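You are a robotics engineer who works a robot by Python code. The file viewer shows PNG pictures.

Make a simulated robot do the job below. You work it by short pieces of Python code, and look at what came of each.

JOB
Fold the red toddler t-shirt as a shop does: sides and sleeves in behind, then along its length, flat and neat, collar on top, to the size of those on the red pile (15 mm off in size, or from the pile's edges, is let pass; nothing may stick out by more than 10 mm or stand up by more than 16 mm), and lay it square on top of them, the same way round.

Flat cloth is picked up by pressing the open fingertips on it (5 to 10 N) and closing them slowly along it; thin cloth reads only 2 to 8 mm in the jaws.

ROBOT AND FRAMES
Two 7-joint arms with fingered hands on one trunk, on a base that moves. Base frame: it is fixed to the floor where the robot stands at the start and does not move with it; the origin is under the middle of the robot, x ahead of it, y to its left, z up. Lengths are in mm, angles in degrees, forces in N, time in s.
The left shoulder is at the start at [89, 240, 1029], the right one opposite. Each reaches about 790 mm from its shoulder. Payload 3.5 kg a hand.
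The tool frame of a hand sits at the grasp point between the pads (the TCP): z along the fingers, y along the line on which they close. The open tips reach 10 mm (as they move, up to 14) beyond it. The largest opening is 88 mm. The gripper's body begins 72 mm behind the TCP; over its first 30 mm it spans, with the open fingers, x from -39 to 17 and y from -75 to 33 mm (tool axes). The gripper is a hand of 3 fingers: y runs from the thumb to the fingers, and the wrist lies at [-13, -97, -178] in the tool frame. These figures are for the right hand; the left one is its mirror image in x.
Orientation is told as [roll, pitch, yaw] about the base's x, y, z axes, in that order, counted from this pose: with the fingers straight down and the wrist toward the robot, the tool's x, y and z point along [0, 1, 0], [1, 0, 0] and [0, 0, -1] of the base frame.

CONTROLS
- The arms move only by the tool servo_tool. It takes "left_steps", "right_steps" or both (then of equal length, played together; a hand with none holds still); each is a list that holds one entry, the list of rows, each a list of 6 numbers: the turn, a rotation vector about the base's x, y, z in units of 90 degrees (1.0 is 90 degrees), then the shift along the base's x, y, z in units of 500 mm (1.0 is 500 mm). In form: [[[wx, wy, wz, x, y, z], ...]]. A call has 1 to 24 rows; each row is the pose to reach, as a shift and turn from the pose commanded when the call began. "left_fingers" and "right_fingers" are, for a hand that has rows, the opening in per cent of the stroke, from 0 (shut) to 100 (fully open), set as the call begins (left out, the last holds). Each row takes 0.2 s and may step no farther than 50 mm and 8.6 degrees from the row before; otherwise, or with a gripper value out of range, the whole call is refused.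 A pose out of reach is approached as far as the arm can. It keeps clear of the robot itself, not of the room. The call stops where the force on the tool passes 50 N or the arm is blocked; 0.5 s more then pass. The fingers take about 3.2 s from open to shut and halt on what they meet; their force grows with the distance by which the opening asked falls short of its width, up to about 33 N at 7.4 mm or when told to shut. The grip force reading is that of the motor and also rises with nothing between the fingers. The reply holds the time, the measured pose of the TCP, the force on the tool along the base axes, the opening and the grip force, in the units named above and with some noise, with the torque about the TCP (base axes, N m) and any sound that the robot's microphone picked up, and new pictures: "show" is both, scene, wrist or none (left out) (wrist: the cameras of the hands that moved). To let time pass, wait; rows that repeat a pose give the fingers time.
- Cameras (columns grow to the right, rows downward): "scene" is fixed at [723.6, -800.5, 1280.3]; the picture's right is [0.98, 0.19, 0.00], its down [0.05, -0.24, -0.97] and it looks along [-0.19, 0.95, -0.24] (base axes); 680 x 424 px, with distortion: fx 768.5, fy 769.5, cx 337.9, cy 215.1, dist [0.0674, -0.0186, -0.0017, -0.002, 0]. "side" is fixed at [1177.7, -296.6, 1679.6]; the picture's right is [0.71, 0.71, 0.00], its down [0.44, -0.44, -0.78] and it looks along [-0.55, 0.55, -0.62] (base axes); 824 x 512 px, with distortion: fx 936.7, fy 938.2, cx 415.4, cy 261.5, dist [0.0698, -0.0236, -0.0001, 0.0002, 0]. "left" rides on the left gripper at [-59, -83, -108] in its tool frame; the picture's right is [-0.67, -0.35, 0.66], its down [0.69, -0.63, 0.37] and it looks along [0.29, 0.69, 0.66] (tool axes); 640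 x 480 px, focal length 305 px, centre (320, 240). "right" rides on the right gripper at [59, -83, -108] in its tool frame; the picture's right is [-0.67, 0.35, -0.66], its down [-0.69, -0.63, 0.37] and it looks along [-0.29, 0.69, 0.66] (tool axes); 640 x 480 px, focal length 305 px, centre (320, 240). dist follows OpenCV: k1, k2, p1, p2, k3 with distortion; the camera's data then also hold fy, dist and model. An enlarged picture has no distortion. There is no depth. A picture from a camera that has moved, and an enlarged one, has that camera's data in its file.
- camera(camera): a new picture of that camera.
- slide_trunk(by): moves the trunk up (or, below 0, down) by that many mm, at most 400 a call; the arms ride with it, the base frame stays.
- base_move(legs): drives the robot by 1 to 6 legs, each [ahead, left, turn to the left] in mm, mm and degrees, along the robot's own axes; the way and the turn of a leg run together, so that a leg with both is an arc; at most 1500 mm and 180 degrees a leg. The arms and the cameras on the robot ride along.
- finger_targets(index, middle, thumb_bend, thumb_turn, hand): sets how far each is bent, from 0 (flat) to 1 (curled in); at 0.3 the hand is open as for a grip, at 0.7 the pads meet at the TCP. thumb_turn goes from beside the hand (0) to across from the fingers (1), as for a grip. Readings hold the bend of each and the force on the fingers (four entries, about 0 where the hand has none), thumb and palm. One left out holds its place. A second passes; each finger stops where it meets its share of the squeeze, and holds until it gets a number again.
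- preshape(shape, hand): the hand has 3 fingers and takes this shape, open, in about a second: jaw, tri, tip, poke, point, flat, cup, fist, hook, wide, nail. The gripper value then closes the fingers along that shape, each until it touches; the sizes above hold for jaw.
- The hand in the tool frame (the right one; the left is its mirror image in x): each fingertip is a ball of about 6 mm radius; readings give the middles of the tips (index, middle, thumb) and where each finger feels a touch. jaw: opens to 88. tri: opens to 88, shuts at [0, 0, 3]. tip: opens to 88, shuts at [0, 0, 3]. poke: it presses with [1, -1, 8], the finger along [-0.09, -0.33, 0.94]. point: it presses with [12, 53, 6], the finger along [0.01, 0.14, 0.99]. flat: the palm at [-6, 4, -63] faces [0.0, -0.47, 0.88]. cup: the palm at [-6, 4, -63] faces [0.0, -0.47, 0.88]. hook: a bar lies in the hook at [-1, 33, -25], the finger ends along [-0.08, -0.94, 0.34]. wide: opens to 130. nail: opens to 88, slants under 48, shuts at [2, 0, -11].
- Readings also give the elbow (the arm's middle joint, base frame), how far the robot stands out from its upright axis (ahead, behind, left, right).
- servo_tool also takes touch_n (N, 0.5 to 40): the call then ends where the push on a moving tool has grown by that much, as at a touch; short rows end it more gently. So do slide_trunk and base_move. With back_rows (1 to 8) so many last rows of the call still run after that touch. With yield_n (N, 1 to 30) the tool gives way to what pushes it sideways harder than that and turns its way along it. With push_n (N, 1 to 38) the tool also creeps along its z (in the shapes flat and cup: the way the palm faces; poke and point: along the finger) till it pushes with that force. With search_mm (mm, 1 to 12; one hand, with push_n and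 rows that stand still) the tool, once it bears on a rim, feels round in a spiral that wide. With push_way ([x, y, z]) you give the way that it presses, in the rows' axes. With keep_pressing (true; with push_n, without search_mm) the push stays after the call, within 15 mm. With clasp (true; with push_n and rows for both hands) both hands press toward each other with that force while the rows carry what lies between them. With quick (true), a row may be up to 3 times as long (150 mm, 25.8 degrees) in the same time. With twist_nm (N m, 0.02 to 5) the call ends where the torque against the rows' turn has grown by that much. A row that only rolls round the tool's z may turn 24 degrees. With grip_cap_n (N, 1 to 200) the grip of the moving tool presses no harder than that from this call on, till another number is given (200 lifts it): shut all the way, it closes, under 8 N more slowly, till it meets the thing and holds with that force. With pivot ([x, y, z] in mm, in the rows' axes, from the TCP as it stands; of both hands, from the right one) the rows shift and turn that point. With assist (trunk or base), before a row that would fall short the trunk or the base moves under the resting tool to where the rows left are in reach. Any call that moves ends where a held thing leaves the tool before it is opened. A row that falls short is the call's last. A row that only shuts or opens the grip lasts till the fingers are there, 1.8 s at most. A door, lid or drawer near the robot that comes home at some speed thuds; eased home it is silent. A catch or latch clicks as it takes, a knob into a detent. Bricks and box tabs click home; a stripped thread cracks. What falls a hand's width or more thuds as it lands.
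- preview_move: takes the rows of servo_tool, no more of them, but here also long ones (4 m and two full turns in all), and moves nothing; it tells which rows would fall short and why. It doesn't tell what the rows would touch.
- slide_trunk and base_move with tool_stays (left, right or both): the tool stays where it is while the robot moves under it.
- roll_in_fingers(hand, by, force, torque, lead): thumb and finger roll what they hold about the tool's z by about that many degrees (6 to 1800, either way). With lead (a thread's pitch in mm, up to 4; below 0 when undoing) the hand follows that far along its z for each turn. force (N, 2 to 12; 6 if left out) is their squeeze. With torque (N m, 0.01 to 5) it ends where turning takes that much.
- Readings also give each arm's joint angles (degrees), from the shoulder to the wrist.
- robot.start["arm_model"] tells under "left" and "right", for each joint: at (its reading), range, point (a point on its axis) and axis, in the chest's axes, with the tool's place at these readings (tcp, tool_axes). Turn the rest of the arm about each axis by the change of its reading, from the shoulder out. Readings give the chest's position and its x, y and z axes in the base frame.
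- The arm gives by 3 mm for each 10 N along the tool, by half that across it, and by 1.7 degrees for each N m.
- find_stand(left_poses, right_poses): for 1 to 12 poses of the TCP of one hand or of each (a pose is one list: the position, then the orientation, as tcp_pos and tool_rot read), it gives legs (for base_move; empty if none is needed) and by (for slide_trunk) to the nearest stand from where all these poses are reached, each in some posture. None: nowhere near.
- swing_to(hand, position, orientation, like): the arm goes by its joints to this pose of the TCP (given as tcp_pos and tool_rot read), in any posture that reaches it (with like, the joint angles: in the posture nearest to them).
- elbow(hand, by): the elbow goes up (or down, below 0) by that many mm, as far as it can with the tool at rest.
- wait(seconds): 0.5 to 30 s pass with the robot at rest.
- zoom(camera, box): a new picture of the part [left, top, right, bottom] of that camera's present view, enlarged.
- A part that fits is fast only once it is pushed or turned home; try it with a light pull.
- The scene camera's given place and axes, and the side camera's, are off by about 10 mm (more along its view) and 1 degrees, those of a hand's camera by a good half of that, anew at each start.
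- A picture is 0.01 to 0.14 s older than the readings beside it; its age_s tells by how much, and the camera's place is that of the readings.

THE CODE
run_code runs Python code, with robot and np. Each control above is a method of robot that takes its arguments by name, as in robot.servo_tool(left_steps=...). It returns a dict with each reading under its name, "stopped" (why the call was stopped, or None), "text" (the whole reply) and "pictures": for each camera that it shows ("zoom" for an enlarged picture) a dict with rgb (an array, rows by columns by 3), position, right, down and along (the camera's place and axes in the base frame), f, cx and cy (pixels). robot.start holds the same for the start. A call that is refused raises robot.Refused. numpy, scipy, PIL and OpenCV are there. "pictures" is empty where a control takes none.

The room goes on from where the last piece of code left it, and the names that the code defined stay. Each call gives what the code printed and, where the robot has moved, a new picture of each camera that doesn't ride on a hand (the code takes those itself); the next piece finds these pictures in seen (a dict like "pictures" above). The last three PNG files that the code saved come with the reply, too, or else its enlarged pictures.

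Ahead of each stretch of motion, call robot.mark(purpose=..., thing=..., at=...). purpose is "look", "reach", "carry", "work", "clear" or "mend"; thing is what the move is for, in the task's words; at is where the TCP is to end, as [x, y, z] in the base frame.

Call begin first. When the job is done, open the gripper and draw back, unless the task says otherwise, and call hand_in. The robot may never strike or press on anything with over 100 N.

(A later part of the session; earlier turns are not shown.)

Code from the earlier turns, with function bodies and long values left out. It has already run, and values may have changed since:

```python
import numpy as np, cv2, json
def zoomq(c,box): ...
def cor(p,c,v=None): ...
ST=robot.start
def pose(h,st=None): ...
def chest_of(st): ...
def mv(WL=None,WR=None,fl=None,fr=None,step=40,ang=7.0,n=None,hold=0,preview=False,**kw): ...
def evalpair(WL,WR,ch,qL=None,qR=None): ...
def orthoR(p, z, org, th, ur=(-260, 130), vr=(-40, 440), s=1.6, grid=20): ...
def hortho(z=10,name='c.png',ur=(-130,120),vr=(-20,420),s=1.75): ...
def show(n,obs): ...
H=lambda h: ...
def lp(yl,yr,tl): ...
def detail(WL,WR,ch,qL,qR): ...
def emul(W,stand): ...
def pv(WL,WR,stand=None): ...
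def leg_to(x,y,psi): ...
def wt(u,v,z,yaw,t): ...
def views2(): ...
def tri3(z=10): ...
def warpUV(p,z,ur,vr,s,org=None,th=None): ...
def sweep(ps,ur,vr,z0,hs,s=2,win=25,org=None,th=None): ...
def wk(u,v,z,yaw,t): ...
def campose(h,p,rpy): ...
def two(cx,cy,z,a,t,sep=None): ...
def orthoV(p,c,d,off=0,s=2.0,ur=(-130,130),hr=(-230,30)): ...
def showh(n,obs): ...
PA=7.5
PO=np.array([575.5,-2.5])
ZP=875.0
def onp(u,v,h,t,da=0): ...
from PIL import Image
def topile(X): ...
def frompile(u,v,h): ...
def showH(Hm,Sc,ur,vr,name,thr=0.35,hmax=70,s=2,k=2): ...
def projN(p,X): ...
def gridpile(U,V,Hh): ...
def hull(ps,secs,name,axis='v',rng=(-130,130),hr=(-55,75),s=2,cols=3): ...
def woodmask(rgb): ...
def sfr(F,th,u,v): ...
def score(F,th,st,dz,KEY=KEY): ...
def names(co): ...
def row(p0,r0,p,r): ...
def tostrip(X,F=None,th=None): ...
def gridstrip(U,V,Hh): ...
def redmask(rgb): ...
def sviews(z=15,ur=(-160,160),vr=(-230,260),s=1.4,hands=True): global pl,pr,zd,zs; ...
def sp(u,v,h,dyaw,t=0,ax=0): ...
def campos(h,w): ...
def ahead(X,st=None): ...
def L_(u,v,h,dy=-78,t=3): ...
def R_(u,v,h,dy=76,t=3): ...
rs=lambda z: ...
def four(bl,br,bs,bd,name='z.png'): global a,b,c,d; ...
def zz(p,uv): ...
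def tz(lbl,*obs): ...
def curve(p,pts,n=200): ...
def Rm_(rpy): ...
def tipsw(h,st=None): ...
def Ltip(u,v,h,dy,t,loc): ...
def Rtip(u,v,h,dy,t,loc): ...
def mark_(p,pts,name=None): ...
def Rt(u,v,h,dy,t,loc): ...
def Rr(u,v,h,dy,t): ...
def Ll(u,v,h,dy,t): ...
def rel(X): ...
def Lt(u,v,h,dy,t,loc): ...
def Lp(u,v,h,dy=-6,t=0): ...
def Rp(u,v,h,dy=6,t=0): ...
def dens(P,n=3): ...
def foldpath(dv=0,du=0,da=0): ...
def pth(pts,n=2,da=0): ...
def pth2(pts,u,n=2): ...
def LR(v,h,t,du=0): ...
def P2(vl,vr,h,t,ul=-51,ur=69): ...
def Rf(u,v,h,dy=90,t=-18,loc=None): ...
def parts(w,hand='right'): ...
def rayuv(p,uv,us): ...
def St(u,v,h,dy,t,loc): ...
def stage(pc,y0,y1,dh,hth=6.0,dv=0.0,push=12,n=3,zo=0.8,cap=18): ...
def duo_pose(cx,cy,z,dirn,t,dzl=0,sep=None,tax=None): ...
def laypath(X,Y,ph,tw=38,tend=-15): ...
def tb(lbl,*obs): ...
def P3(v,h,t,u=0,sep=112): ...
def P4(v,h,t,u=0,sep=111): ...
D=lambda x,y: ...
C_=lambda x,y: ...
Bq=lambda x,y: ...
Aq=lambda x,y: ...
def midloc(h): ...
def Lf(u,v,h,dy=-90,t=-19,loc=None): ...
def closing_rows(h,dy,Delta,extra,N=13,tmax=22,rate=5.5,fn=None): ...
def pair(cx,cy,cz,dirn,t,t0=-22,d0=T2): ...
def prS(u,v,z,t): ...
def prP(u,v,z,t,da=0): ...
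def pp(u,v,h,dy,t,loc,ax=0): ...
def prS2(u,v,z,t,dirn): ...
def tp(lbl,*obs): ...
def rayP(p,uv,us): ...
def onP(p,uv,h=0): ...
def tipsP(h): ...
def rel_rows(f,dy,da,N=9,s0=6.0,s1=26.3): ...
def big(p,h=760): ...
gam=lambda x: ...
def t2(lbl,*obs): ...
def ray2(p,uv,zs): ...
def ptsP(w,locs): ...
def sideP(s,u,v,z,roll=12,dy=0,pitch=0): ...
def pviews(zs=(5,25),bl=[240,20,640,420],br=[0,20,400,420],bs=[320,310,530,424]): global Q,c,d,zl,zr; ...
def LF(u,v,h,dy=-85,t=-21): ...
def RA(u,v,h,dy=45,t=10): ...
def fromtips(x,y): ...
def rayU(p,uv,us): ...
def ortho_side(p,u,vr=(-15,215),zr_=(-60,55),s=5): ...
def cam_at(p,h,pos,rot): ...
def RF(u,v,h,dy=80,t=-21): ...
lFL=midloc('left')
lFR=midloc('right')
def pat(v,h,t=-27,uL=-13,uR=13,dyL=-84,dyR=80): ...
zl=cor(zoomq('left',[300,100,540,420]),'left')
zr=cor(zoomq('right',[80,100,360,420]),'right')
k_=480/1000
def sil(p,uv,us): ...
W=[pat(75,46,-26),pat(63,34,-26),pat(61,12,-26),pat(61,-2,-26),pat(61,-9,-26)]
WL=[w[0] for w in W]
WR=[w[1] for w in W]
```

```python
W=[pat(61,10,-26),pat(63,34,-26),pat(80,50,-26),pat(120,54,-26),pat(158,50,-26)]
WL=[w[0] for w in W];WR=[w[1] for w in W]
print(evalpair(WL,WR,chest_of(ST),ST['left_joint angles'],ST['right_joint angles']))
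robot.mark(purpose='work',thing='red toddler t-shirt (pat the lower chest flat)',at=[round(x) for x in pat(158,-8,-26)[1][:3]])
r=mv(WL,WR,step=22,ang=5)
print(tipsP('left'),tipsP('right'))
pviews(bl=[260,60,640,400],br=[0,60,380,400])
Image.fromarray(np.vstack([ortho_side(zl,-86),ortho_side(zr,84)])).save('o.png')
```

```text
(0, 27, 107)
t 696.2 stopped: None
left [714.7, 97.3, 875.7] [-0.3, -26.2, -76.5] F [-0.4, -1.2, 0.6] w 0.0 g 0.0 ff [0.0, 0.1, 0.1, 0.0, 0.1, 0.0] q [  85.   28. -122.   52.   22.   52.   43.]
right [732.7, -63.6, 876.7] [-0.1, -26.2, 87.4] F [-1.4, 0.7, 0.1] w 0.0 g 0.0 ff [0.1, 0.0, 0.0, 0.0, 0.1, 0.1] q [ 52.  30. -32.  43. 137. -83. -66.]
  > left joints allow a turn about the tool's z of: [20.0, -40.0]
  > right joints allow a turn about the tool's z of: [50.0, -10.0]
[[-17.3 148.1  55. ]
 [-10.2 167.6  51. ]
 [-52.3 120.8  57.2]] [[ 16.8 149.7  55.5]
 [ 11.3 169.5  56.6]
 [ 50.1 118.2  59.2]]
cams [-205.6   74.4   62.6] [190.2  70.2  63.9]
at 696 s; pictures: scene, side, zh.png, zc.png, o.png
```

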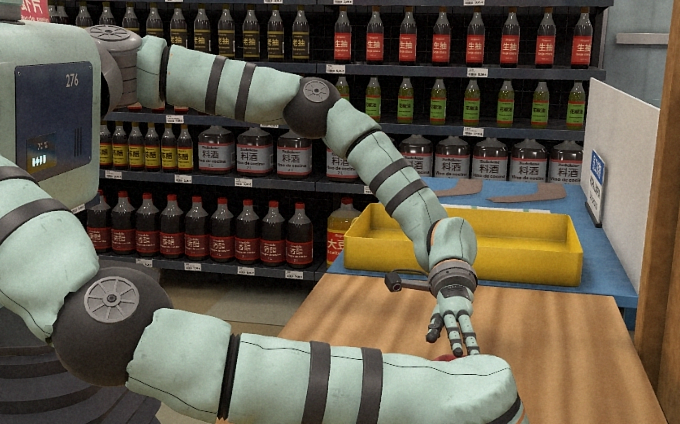

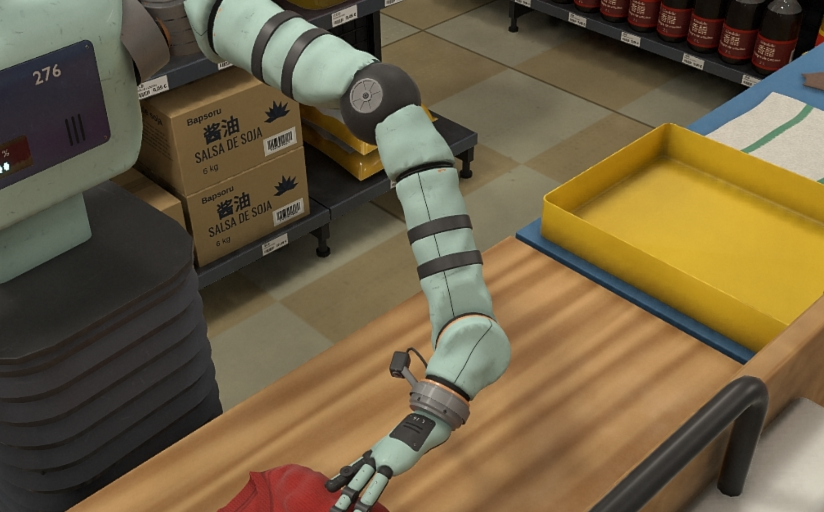

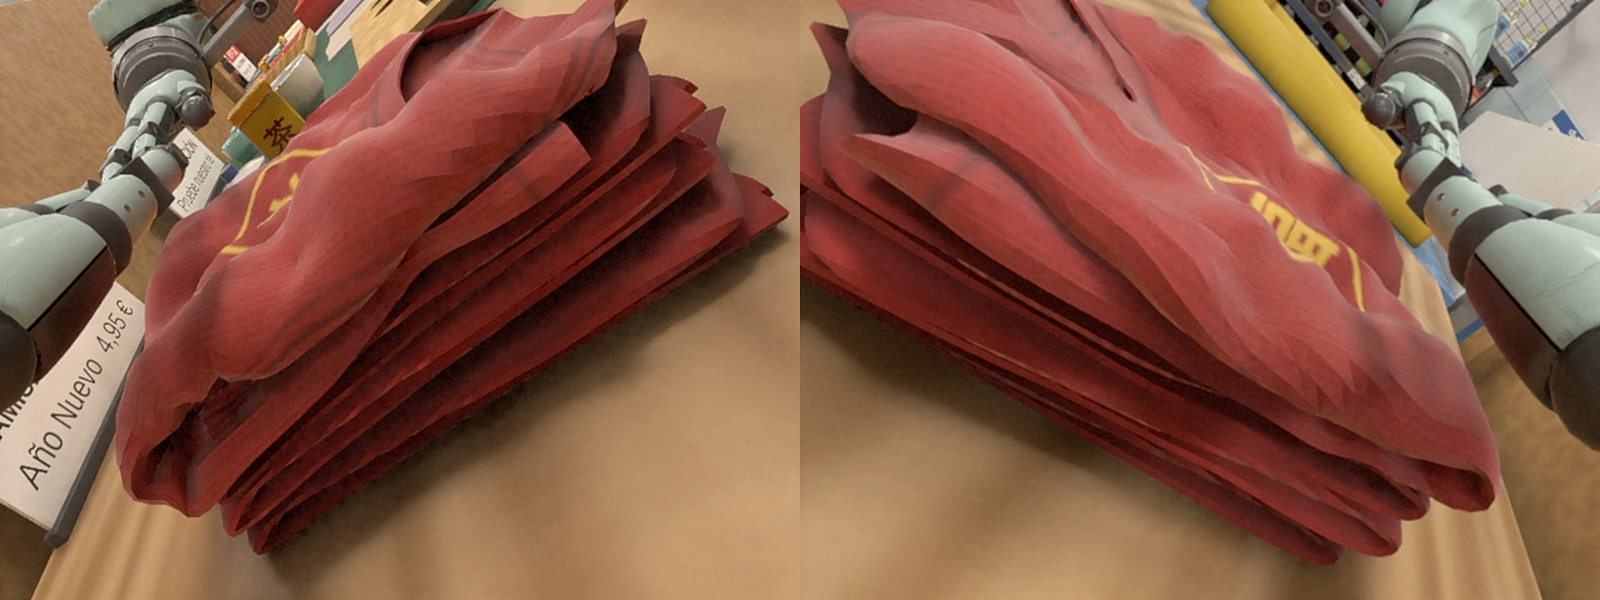

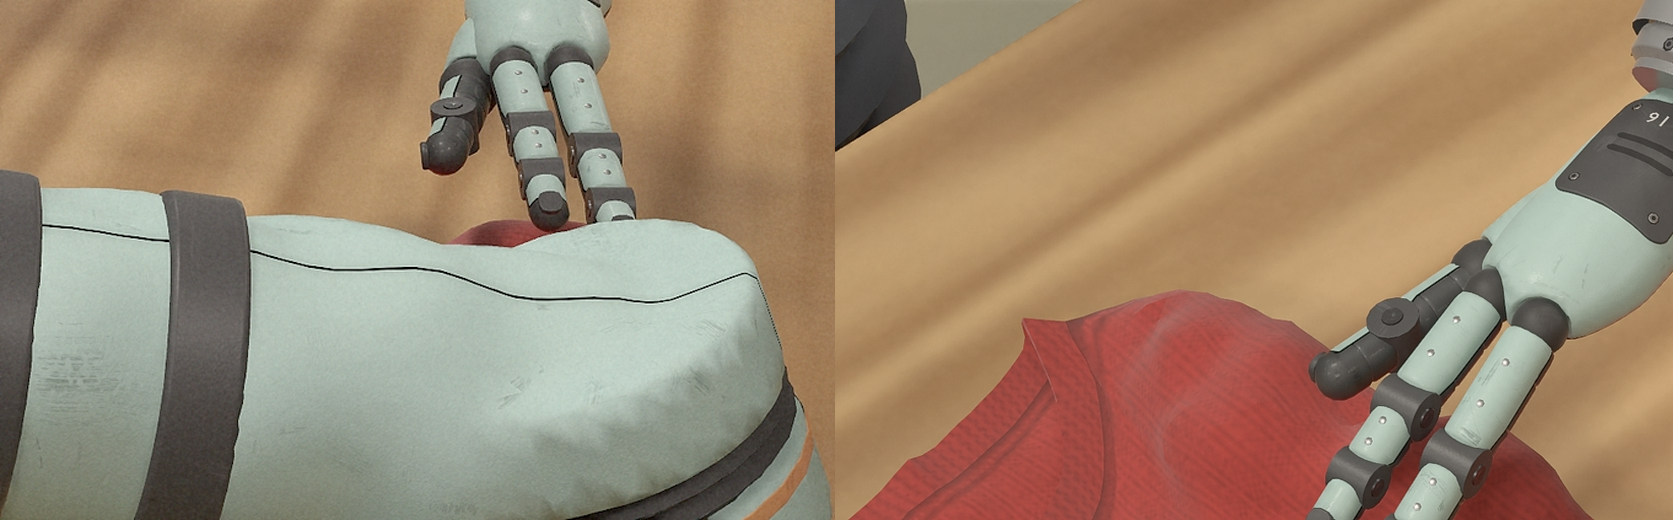

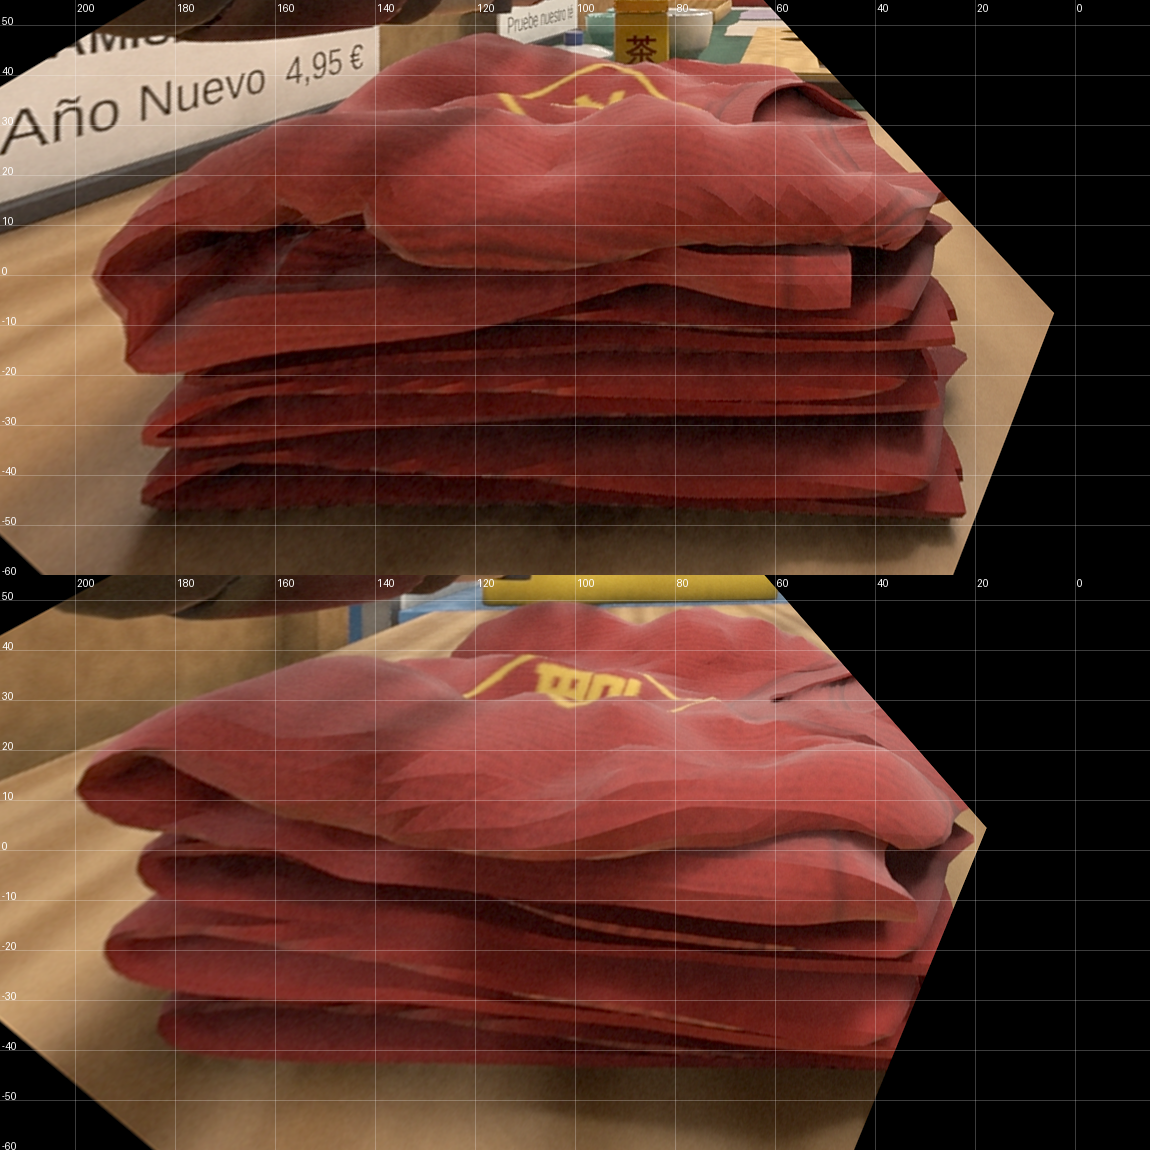

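```python
WL=[LF(-13,v,h,-84,-26) for v,h in [(152,32),(150,12),(150,-1),(150,-8)]]
WR=[RF(13,v,h,80,-26) for v,h in [(160,32),(160,12),(160,-1),(160,-8)]]
print(evalpair(WL,WR,chest_of(ST),ST['left_joint angles'],ST['right_joint angles']))
r=mv(WL,WR,step=14,ang=5,hold=3)
print(tipsP('left'),tipsP('right'))
pviews(bl=[260,60,640,400],br=[0,60,380,400])
Image.fromarray(np.vstack([ortho_side(zl,-86),ortho_side(zr,84)])).save('o.png')
```

```text
(6, 4, 107)
t 697.8 stopped: None
left [707.4, 96.0, 819.7] [0.2, -25.8, -76.6] F [0.7, -0.6, 3.3] w 0.0 g 0.0 ff [0.0, 0.0, 0.0, 0.0, 0.0, 0.1] q [  77.   22. -121.   41.   20.   55.   40.]
right [733.6, -63.2, 824.4] [0.4, -25.8, 87.3] F [-1.1, 0.4, 1.1] w 0.0 g 0.1 ff [0.1, 0.1, 0.0, 0.0, 0.0, 0.0] q [ 62.  19. -33.   9. 143. -91. -84.]
  > right hand out of reach, approached as far as the arm can: row 5 (row 5: the arm is stretched; short by 6.0 mm and 0.0 degrees)
  > left joints allow a turn about the tool's z of: [10.0, -40.0]
  > right joints allow a turn about the tool's z of: [0.0, 0.0]
[[-16.6 140.4  -1.6]
 [ -8.5 160.1  -2.8]
 [-51.5 113.    0.7]] [[ 16.3 151.    2.8]
 [ 10.7 170.8   3.7]
 [ 49.6 119.6   7. ]]
cams [-204.8   66.6    6.9] [189.5  72.   13. ]
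at 698 s; pictures: scene, side, zh.png, zc.png, o.png
```

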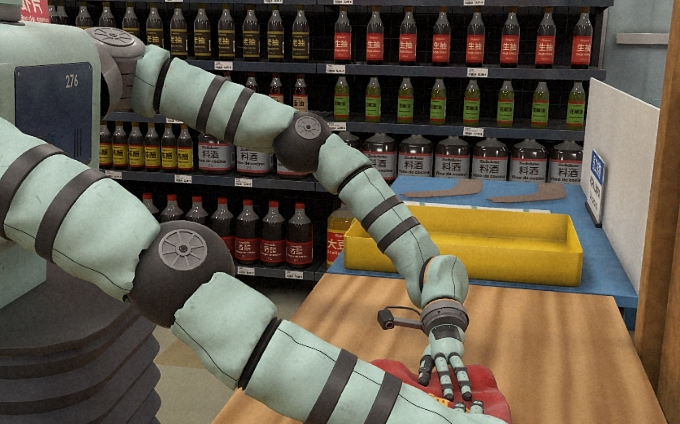

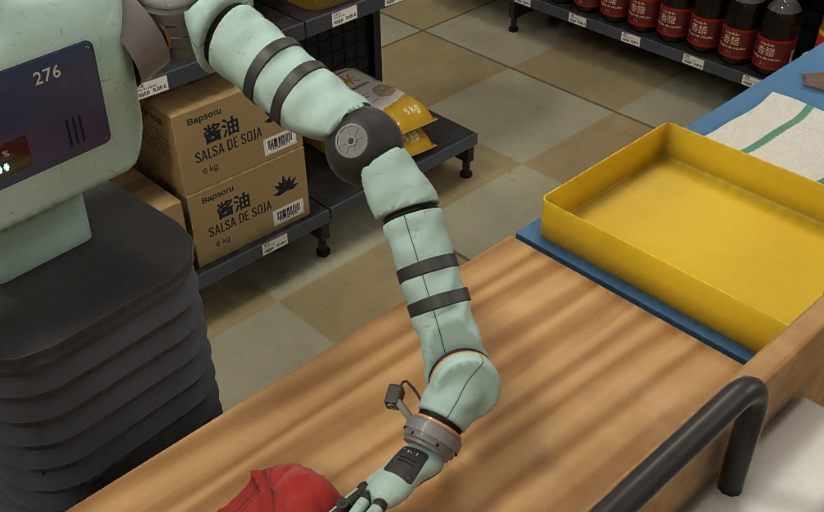

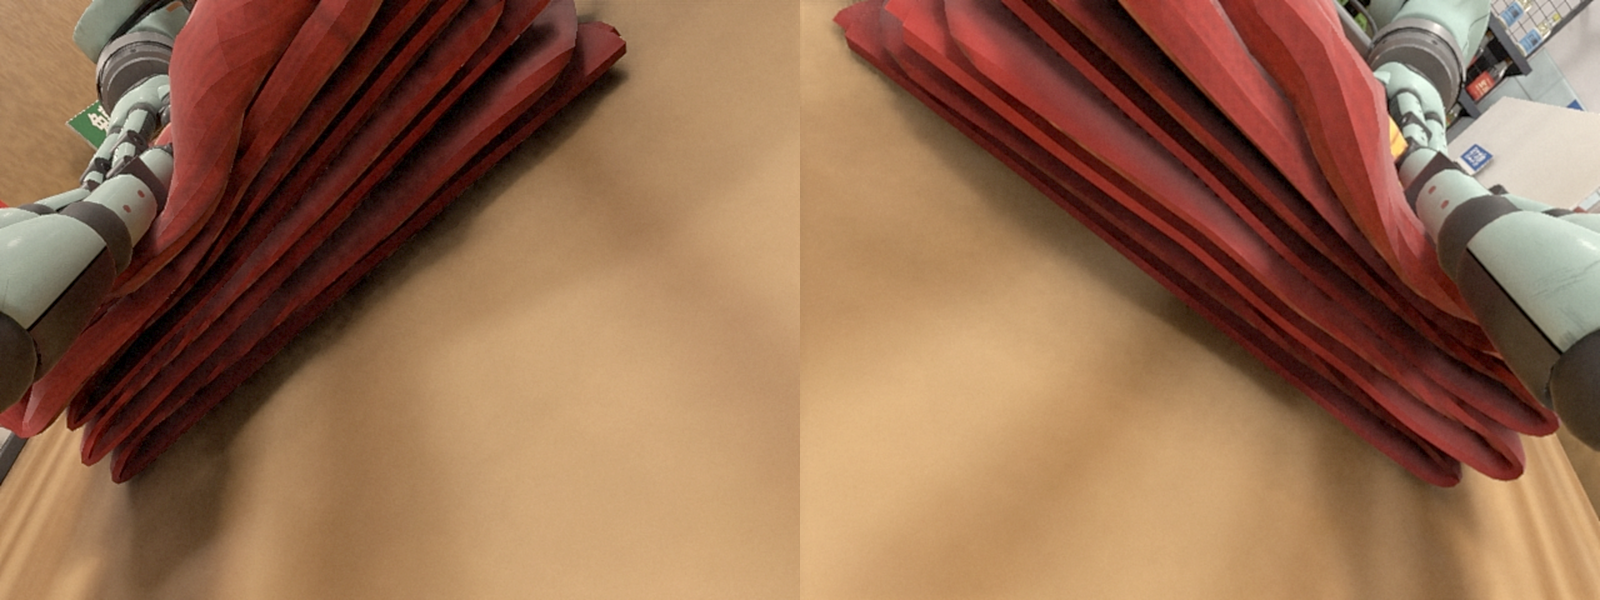

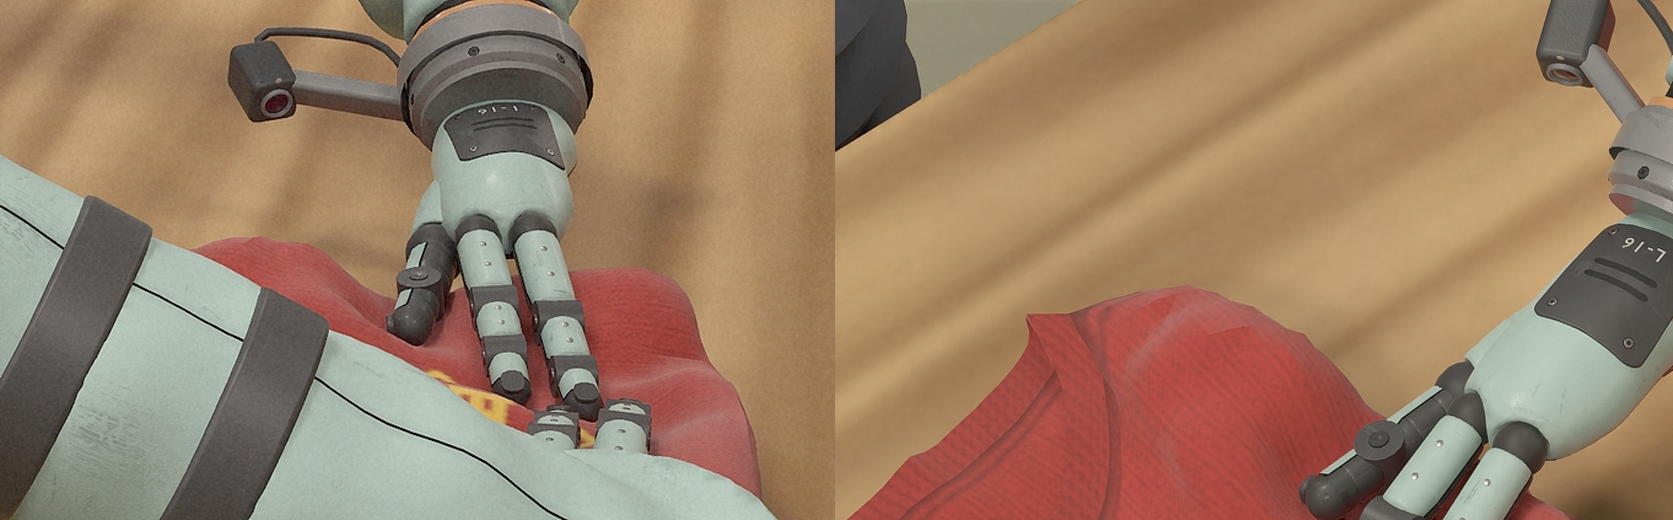

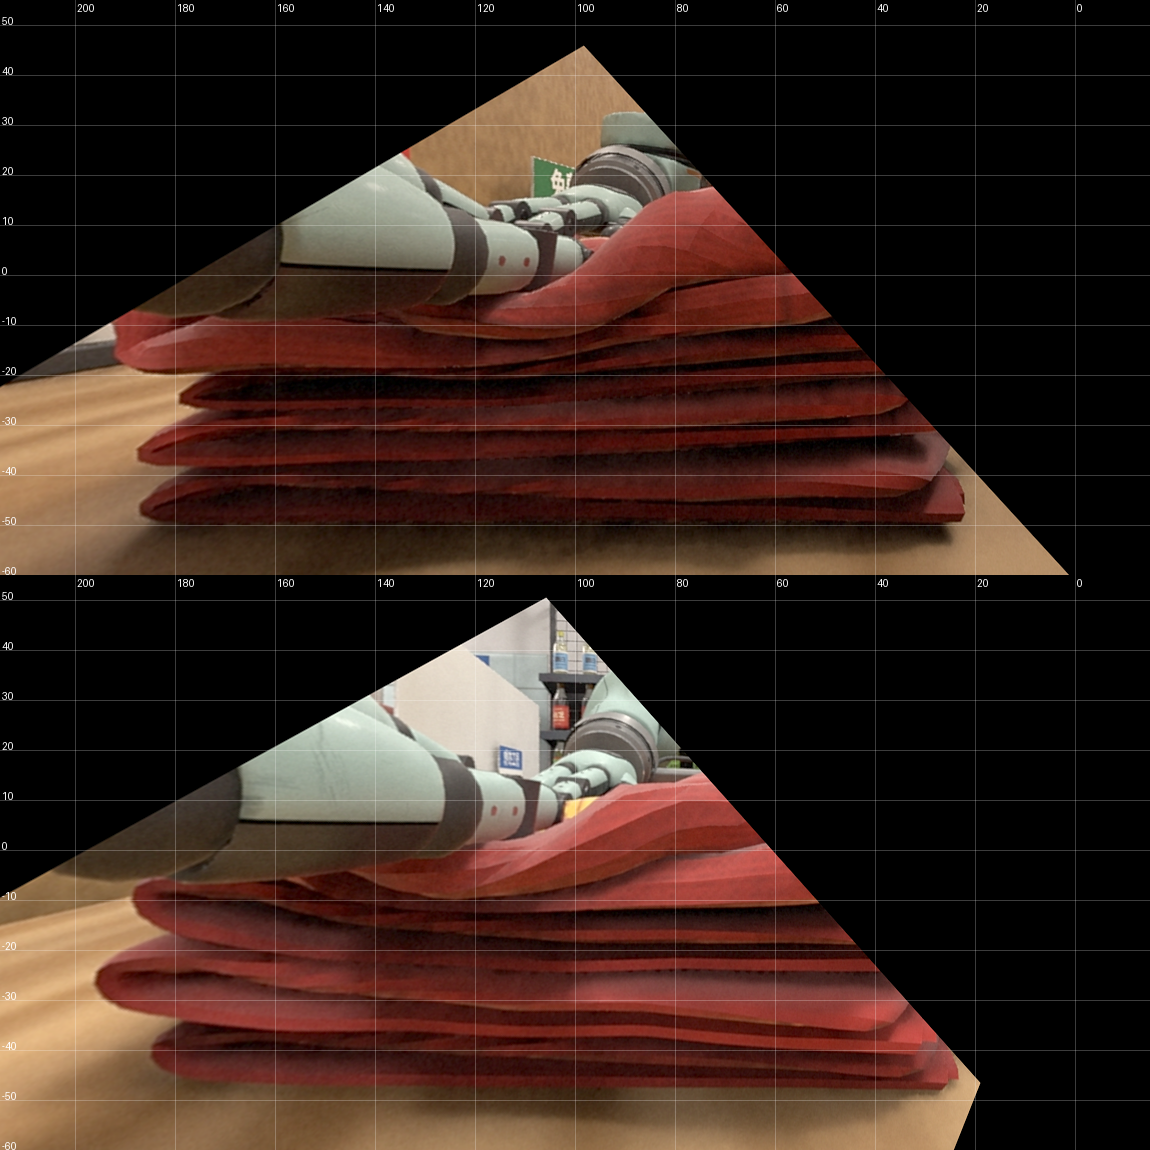

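```python
WL=[LF(-13,v,h,-84,-26) for v,h in [(150,10),(149,34),(142,58)]]
WR=[RF(13,v,h,80,-26) for v,h in [(160,12),(158,34),(146,58)]]
print(evalpair(WL,WR,chest_of(ST),ST['left_joint angles'],ST['right_joint angles']))
robot.mark(purpose='clear',thing='red toddler t-shirt',at=[round(x) for x in WR[-1][:3]])
r=mv(WL,WR,step=22,ang=5)
print(tipsP('left'),tipsP('right'))
pviews(bl=[240,20,640,420],br=[0,20,400,420])
Image.fromarray(np.vstack([ortho_side(zl,-86),ortho_side(zr,84)])).save('o.png')
```

```text
(1377, 0, 107)
t 699.7 stopped: None
left [698.6, 95.4, 885.2] [0.2, -26.2, -76.1] F [-0.3, -0.3, 0.5] w 80.6 g 0.0 ff [0.1, 0.1, 0.0, 0.0, 0.1, 0.0] q [  87.   32. -122.   62.   27.   45.   40.]
right [717.2, -65.2, 886.5] [-0.1, -25.8, 87.5] F [1.3, -0.4, 0.3] w 0.0 g 0.2 ff [0.0, 0.1, 0.1, 0.0, 0.1, 0.1] q [ 48.  33. -31.  54. 134. -81. -61.]
  > left joints allow a turn about the tool's z of: [40.0, -180.0]
  > right joints allow a turn about the tool's z of: [50.0, -30.0]
[[-17.1 131.9  63.3]
 [ -9.4 151.9  65.6]
 [-52.1 104.4  66.4]] [[ 16.  134.1  64.8]
 [ 10.4 153.9  65.9]
 [ 50.1 103.6  68. ]]
cams [-204.9   56.5   71.6] [189.4  54.8  74.5]
at 700 s; pictures: scene, side, zh.png, zc.png, o.png
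```

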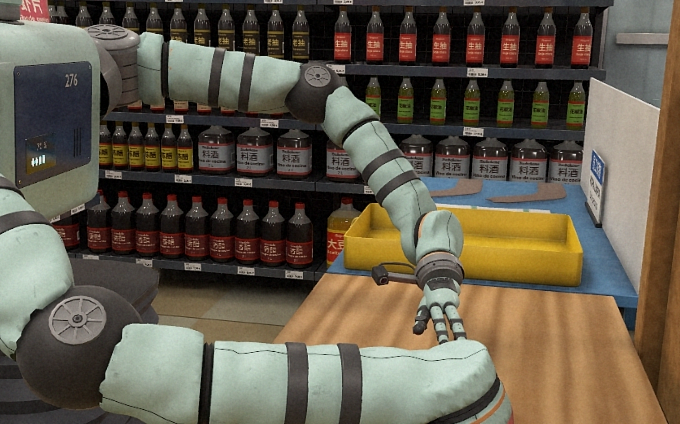

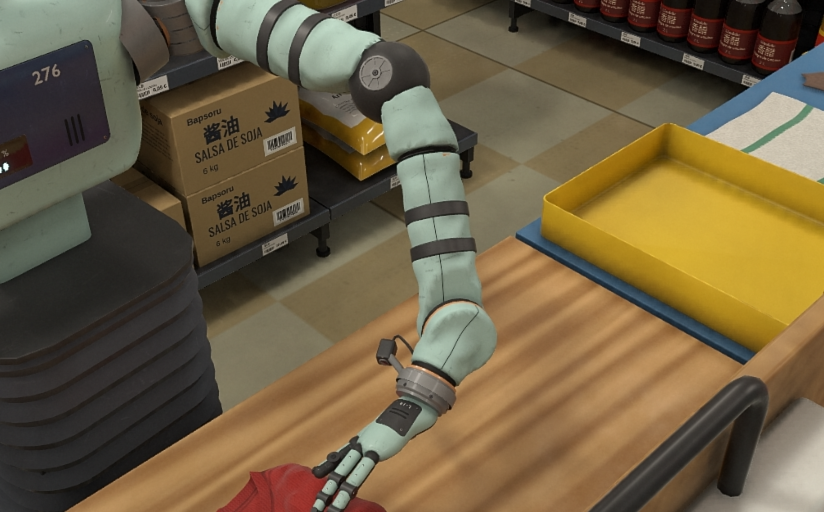

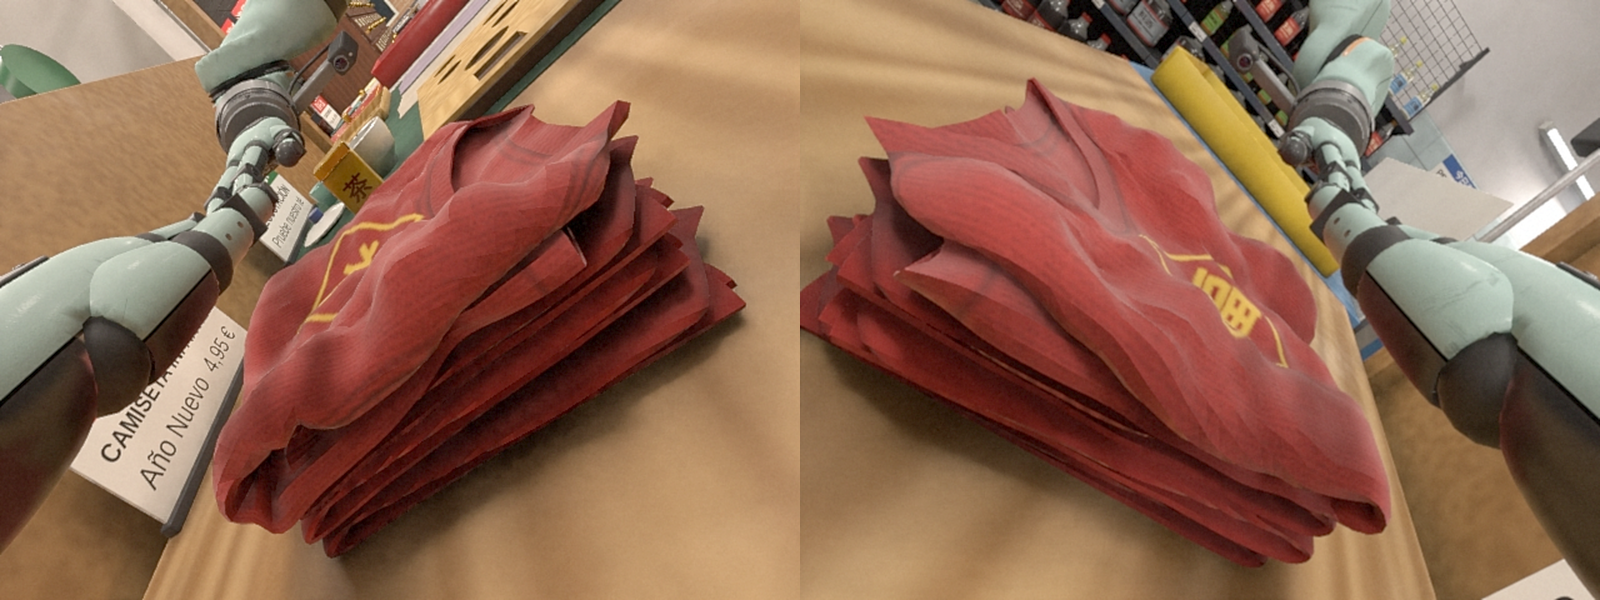

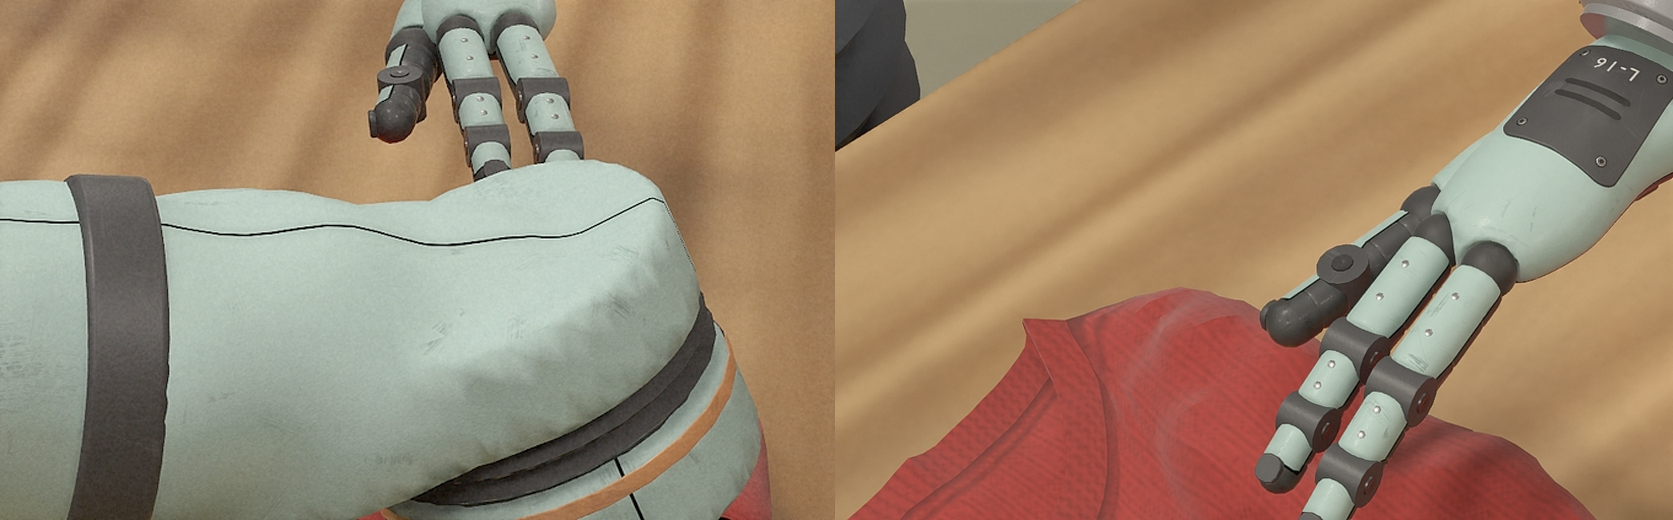

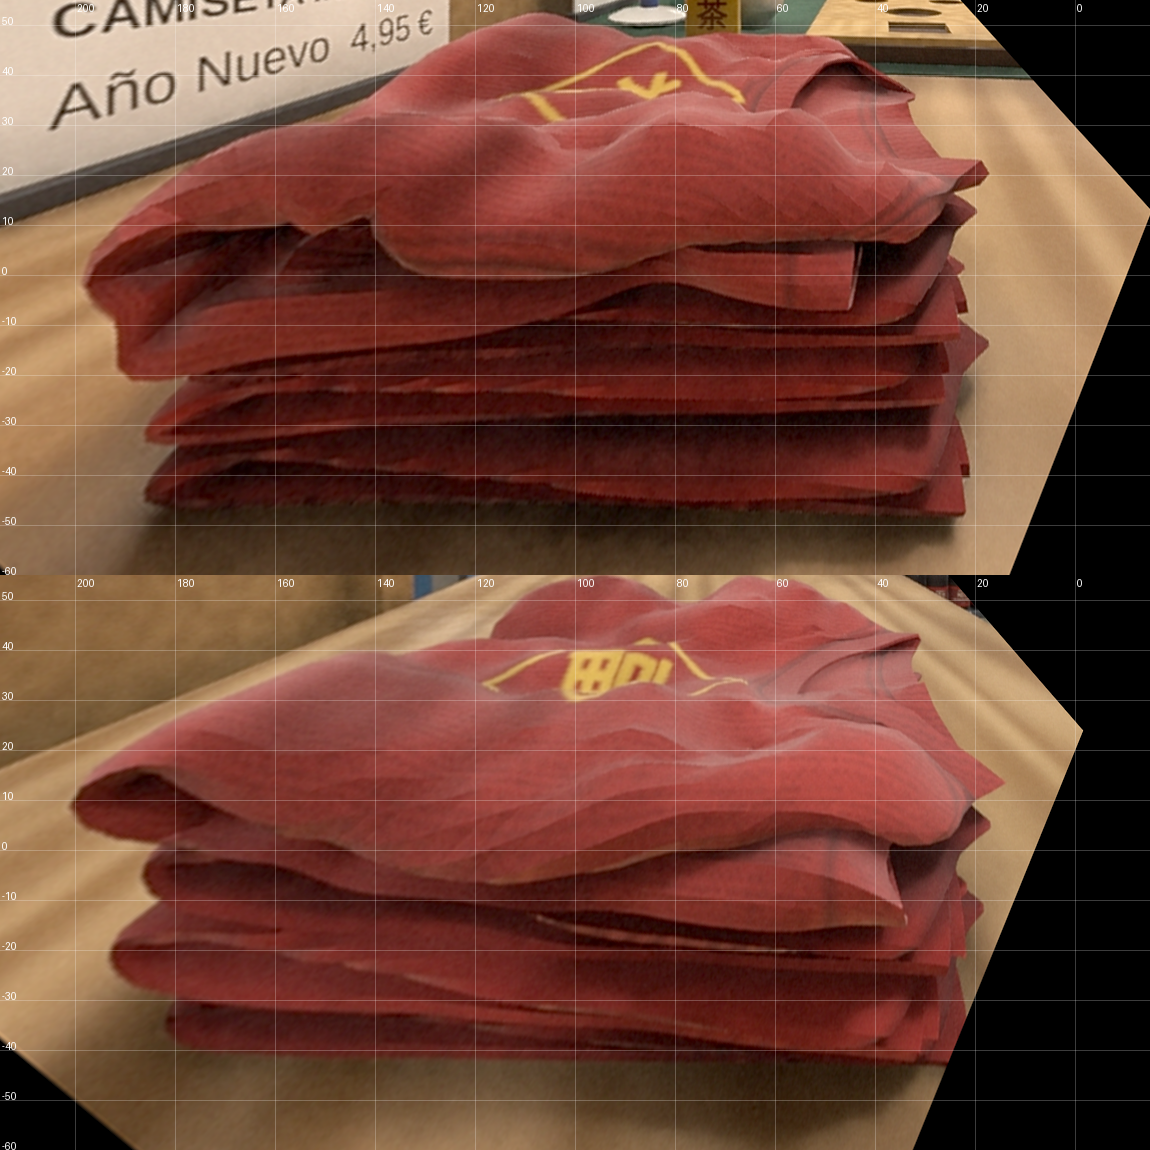

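```python
def campose(h,P):
    Rr=Rm_(P[3:]); s=1 if h=='right' else -1
    pos=np.array(P[:3])+Rr@np.array([59*s,-83,-108.])
    rt=Rr@np.array([-0.67,0.35*s,-0.66*s]); dn=Rr@np.array([-0.69*s,-0.63,0.37]); al=Rr@np.array([-0.29*s,0.69,0.66])
    return dict(position=pos,right=rt,down=dn,along=al,f=305,cx=320,cy=240)
def vis(h,P):
    cp=campose(h,P); out=[]
    for u,v in [(-90,0),(90,0),(-90,200),(90,200)]:
        X=np.array(frompile(u,v,10))-cp['position']; z=X@cp['along']
        out.append((int(320+305*(X@cp['right'])/z),int(240+305*(X@cp['down'])/z)))
    return np.round(topile(cp['position'])),out
def TP(u,v,h,dy,t): return pp(u,v,h-6,dy,t,[0,0,0],dy)
for dy,t,u,v,h in [(32,8,108,150,95),(40,12,100,135,100),(45,16,95,120,105),(30,16,112,125,110),(50,20,92,110,110)]:
    PR=TP(u,v,h,dy,t); PL=TP(-u,v,h,-dy,t)
    print(dy,t,vis('right',PR),vis('left',PL),evalpair([PL],[PR],chest_of(ST),ST['left_joint angles'],ST['right_joint angles']))
    print('   tips',np.round(topile(np.array(PR[:3])+Rm_(PR[3:])@np.array(lFR))),np.round(topile(np.array(PL[:3])+Rm_(PL[3:])@np.array(lFL))))
print(topile(pose('left')[:3]),topile(pose('right')[:3]),lFL,lFR)
```

```text
32 8 (array([ 94.,  62., 214.]), [(-242, -13), (-139, 419), (219, 66), (290, 271)]) (array([-94.,  62., 214.]), [(779, 419), (882, -13), (349, 271), (420, 66)]) (91, 0, 134)
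   tips [ 61. 224. 101.] [-62. 223. 102.]
40 12 (array([ 93.,  52., 223.]), [(-64, 2), (-44, 353), (274, 85), (314, 280)]) (array([-93.,  52., 223.]), [(684, 353), (704, 2), (325, 280), (365, 85)]) (38, 0, 109)
   tips [ 43. 202. 100.] [-44. 201. 101.]
45 16 (array([ 89.,  43., 232.]), [(30, 14), (22, 320), (313, 96), (334, 285)]) (array([-89.,  43., 232.]), [(617, 320), (609, 14), (305, 285), (326, 96)]) (12, 0, 90)
   tips [ 33. 181.  99.] [-34. 181. 100.]
30 16 (array([ 86.,  52., 237.]), [(-109, 20), (7, 354), (248, 51), (314, 246)]) (array([-86.,  52., 237.]), [(632, 354), (749, 20), (325, 246), (391, 51)]) (71, 0, 117)
   tips [ 68. 200. 104.] [-68. 200. 105.]
50 20 (array([ 86.,  38., 240.]), [(94, 18), (64, 295), (344, 104), (348, 290)]) (array([-86.,  38., 240.]), [(575, 295), (545, 18), (291, 290), (295, 104)]) (0, 1, 76)
   tips [ 25. 165.  98.] [-26. 165.  99.]
Traceback (most recent call last):
  File "code385", line 17, in <module>
    print(topile(pose('left')[:3]),topile(pose('right')[:3]),lFL,lFR)
          ~~~~~~^^^^^^^^^^^^^^^^^^
  File "code87", line 3, in topile
    X=np.array(X,float); d=X[:2]-np.array(PO[:2]); a=np.radians(PA)
                           ~~~~~^~~~~~~~~~~~~~~~~
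ValueError: operands could not be broadcast together with shapes (2,3) (2,)
at 700 s; pictures: none, as the robot has not moved
```

```python
for dy,t,u,v,h in [(50,20,92,110,110),(55,22,88,110,100),(60,24,84,110,100),(55,15,92,115,95),(60,18,84,110,95),(65,22,80,105,95)]:
    PR=TP(u,v,h,dy,t); PL=TP(-u,v,h,-dy,t)
    # interpolate from present
    WL=[];WR=[]
    for a_ in np.linspace(0.15,1,7):
        WL.append(pp(-13+( topile(np.array(PL[:3])+Rm_(PL[3:])@np.array(lFL))[0]+13)*a_,142+(topile(np.array(PL[:3])+Rm_(PL[3:])@np.array(lFL))[1]-142)*a_,58+(topile(np.array(PL[:3])+Rm_(PL[3:])@np.array(lFL))[2]-64)*a_,-84+(84-dy)*a_,-26+(t+26)*a_,lFL,-84+(84-dy)*a_))
        WR.append(pp(13+( topile(np.array(PR[:3])+Rm_(PR[3:])@np.array(lFR))[0]-13)*a_,146+(topile(np.array(PR[:3])+Rm_(PR[3:])@np.array(lFR))[1]-146)*a_,58+(topile(np.array(PR[:3])+Rm_(PR[3:])@np.array(lFR))[2]-64)*a_,80+(dy-80)*a_,-26+(t+26)*a_,lFR,80+(dy-80)*a_))
    print(dy,t,vis('right',PR),evalpair(WL,WR,chest_of(ST),ST['left_joint angles'],ST['right_joint angles']),np.round(topile(np.array(PR[:3])+Rm_(PR[3:])@np.array(lFR))))
```

```text
50 20 (array([ 86.,  38., 240.]), [(94, 18), (64, 295), (344, 104), (348, 290)]) (9, 0, 76) [ 25. 165.  98.]
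55 22 (array([ 84.,  41., 231.]), [(126, 5), (68, 281), (369, 110), (357, 301)]) (0, 1, 62) [ 17. 159.  85.]
60 24 (array([ 82.,  43., 232.]), [(157, 4), (75, 267), (387, 122), (358, 312)]) (0, 3, 48) [ 10. 152.  82.]
55 15 (array([101.,  37., 221.]), [(105, 8), (34, 287), (348, 120), (346, 306)]) (0, 0, 77) [ 20. 164.  90.]
60 18 (array([ 94.,  36., 223.]), [(147, 16), (56, 279), (372, 135), (353, 321)]) (0, 3, 54) [  8. 153.  86.]
65 22 (array([ 88.,  36., 226.]), [(187, 16), (80, 263), (398, 145), (361, 331)]) (0, 5, 38) [  2. 141.  80.]
at 700 s; pictures: none, as the robot has not moved
```

```python
dy,t,u,v,h=60,20,90,108,100
PR=TP(u,v,h,dy,t); PL=TP(-u,v,h,-dy,t)
tl=topile(np.array(PL[:3])+Rm_(PL[3:])@np.array(lFL)); tr=topile(np.array(PR[:3])+Rm_(PR[3:])@np.array(lFR))
WL=[];WR=[]
for a_ in np.linspace(0.125,1,8):
    dl=-84+(84-dy)*a_; dr_=80+(dy-80)*a_; b_=min(1,a_*1.6)
    WL.append(pp(-13+(tl[0]+13)*a_,142+(tl[1]-142)*a_,58+(tl[2]-64)*b_,dl,-26+(t+26)*a_,lFL,dl))
    WR.append(pp(13+(tr[0]-13)*a_,146+(tr[1]-146)*a_,58+(tr[2]-64)*b_,dr_,-26+(t+26)*a_,lFR,dr_))
print(tl,tr,vis('right',PR),evalpair(WL,WR,chest_of(ST),ST['left_joint angles'],ST['right_joint angles']))
pv(WL,WR)
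```

```text
[-15.3 150.8  88.6] [ 14.8 150.7  87.7] (array([ 96.,  36., 230.]), [(156, 11), (72, 265), (377, 128), (355, 311)]) (0, 4, 64)
['every row is in reach']
at 700 s; pictures: scene, side
```

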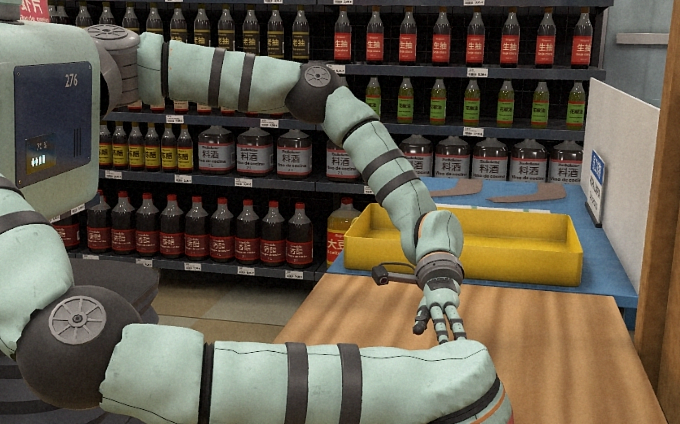

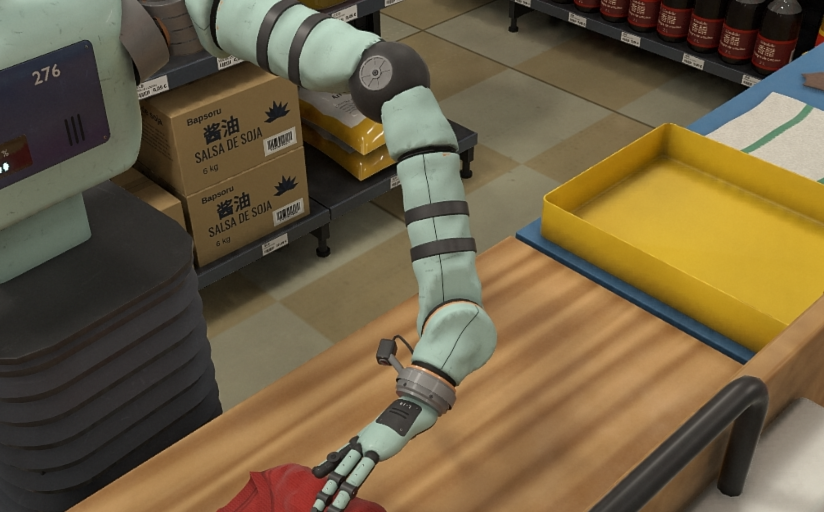

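```python
robot.mark(purpose='clear',thing='red toddler t-shirt',at=[round(x) for x in WR[-1][:3]])
r=mv(WL,WR,step=35,ang=5.5)
print(tipsP('left'),tipsP('right'))
zl=cor(zoomq('left',[220,0,640,340]),'left'); zr=cor(zoomq('right',[0,0,420,340]),'right')
print('cams',topile(zl['position']),topile(zr['position']))
Image.fromarray(np.hstack([gam(big(zl,700)),gam(big(zr,700))])).save('zh.png')
ims=[gam(np.array(orthoR(p,ZP+10,np.array(PO[:2],float),PA,(-125,125),(-20,225),3.4,10))) for p in (zl,zr)]
Image.fromarray(np.hstack(ims)).save('o.png')
```

```text
t 702.6 stopped: None
left [671.3, 100.3, 975.0] [-0.6, 20.0, -52.7] F [0.4, -1.3, 0.2] w 80.6 g 0.0 ff [0.1, 0.0, 0.0, 0.0, 0.0, 0.1] q [ 125.   17. -147.   75.   -9.   36.  131.]
right [694.2, -77.9, 974.8] [0.2, 19.8, 67.9] F [1.5, -0.2, 0.2] w 0.0 g 0.2 ff [0.0, 0.1, 0.0, 0.0, 0.0, 0.0] q [ 73.  46. -60.  81. 111. -90.  10.]
  > left joints allow a turn about the tool's z of: [50.0, -10.0]
  > right joints allow a turn about the tool's z of: [110.0, -60.0]
[[-13.3 140.7  91.3]
 [-15.5 161.3  85.5]
 [-22.5 108.8 121.1]] [[ 13.6 140.7  91.5]
 [ 16.7 160.2  85.7]
 [ 23.3 107.5 121.6]]
cams [-98.5  31.2 238. ] [ 96.8  38.6 230.8]
at 703 s; pictures: scene, side, zh.png, o.png
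```

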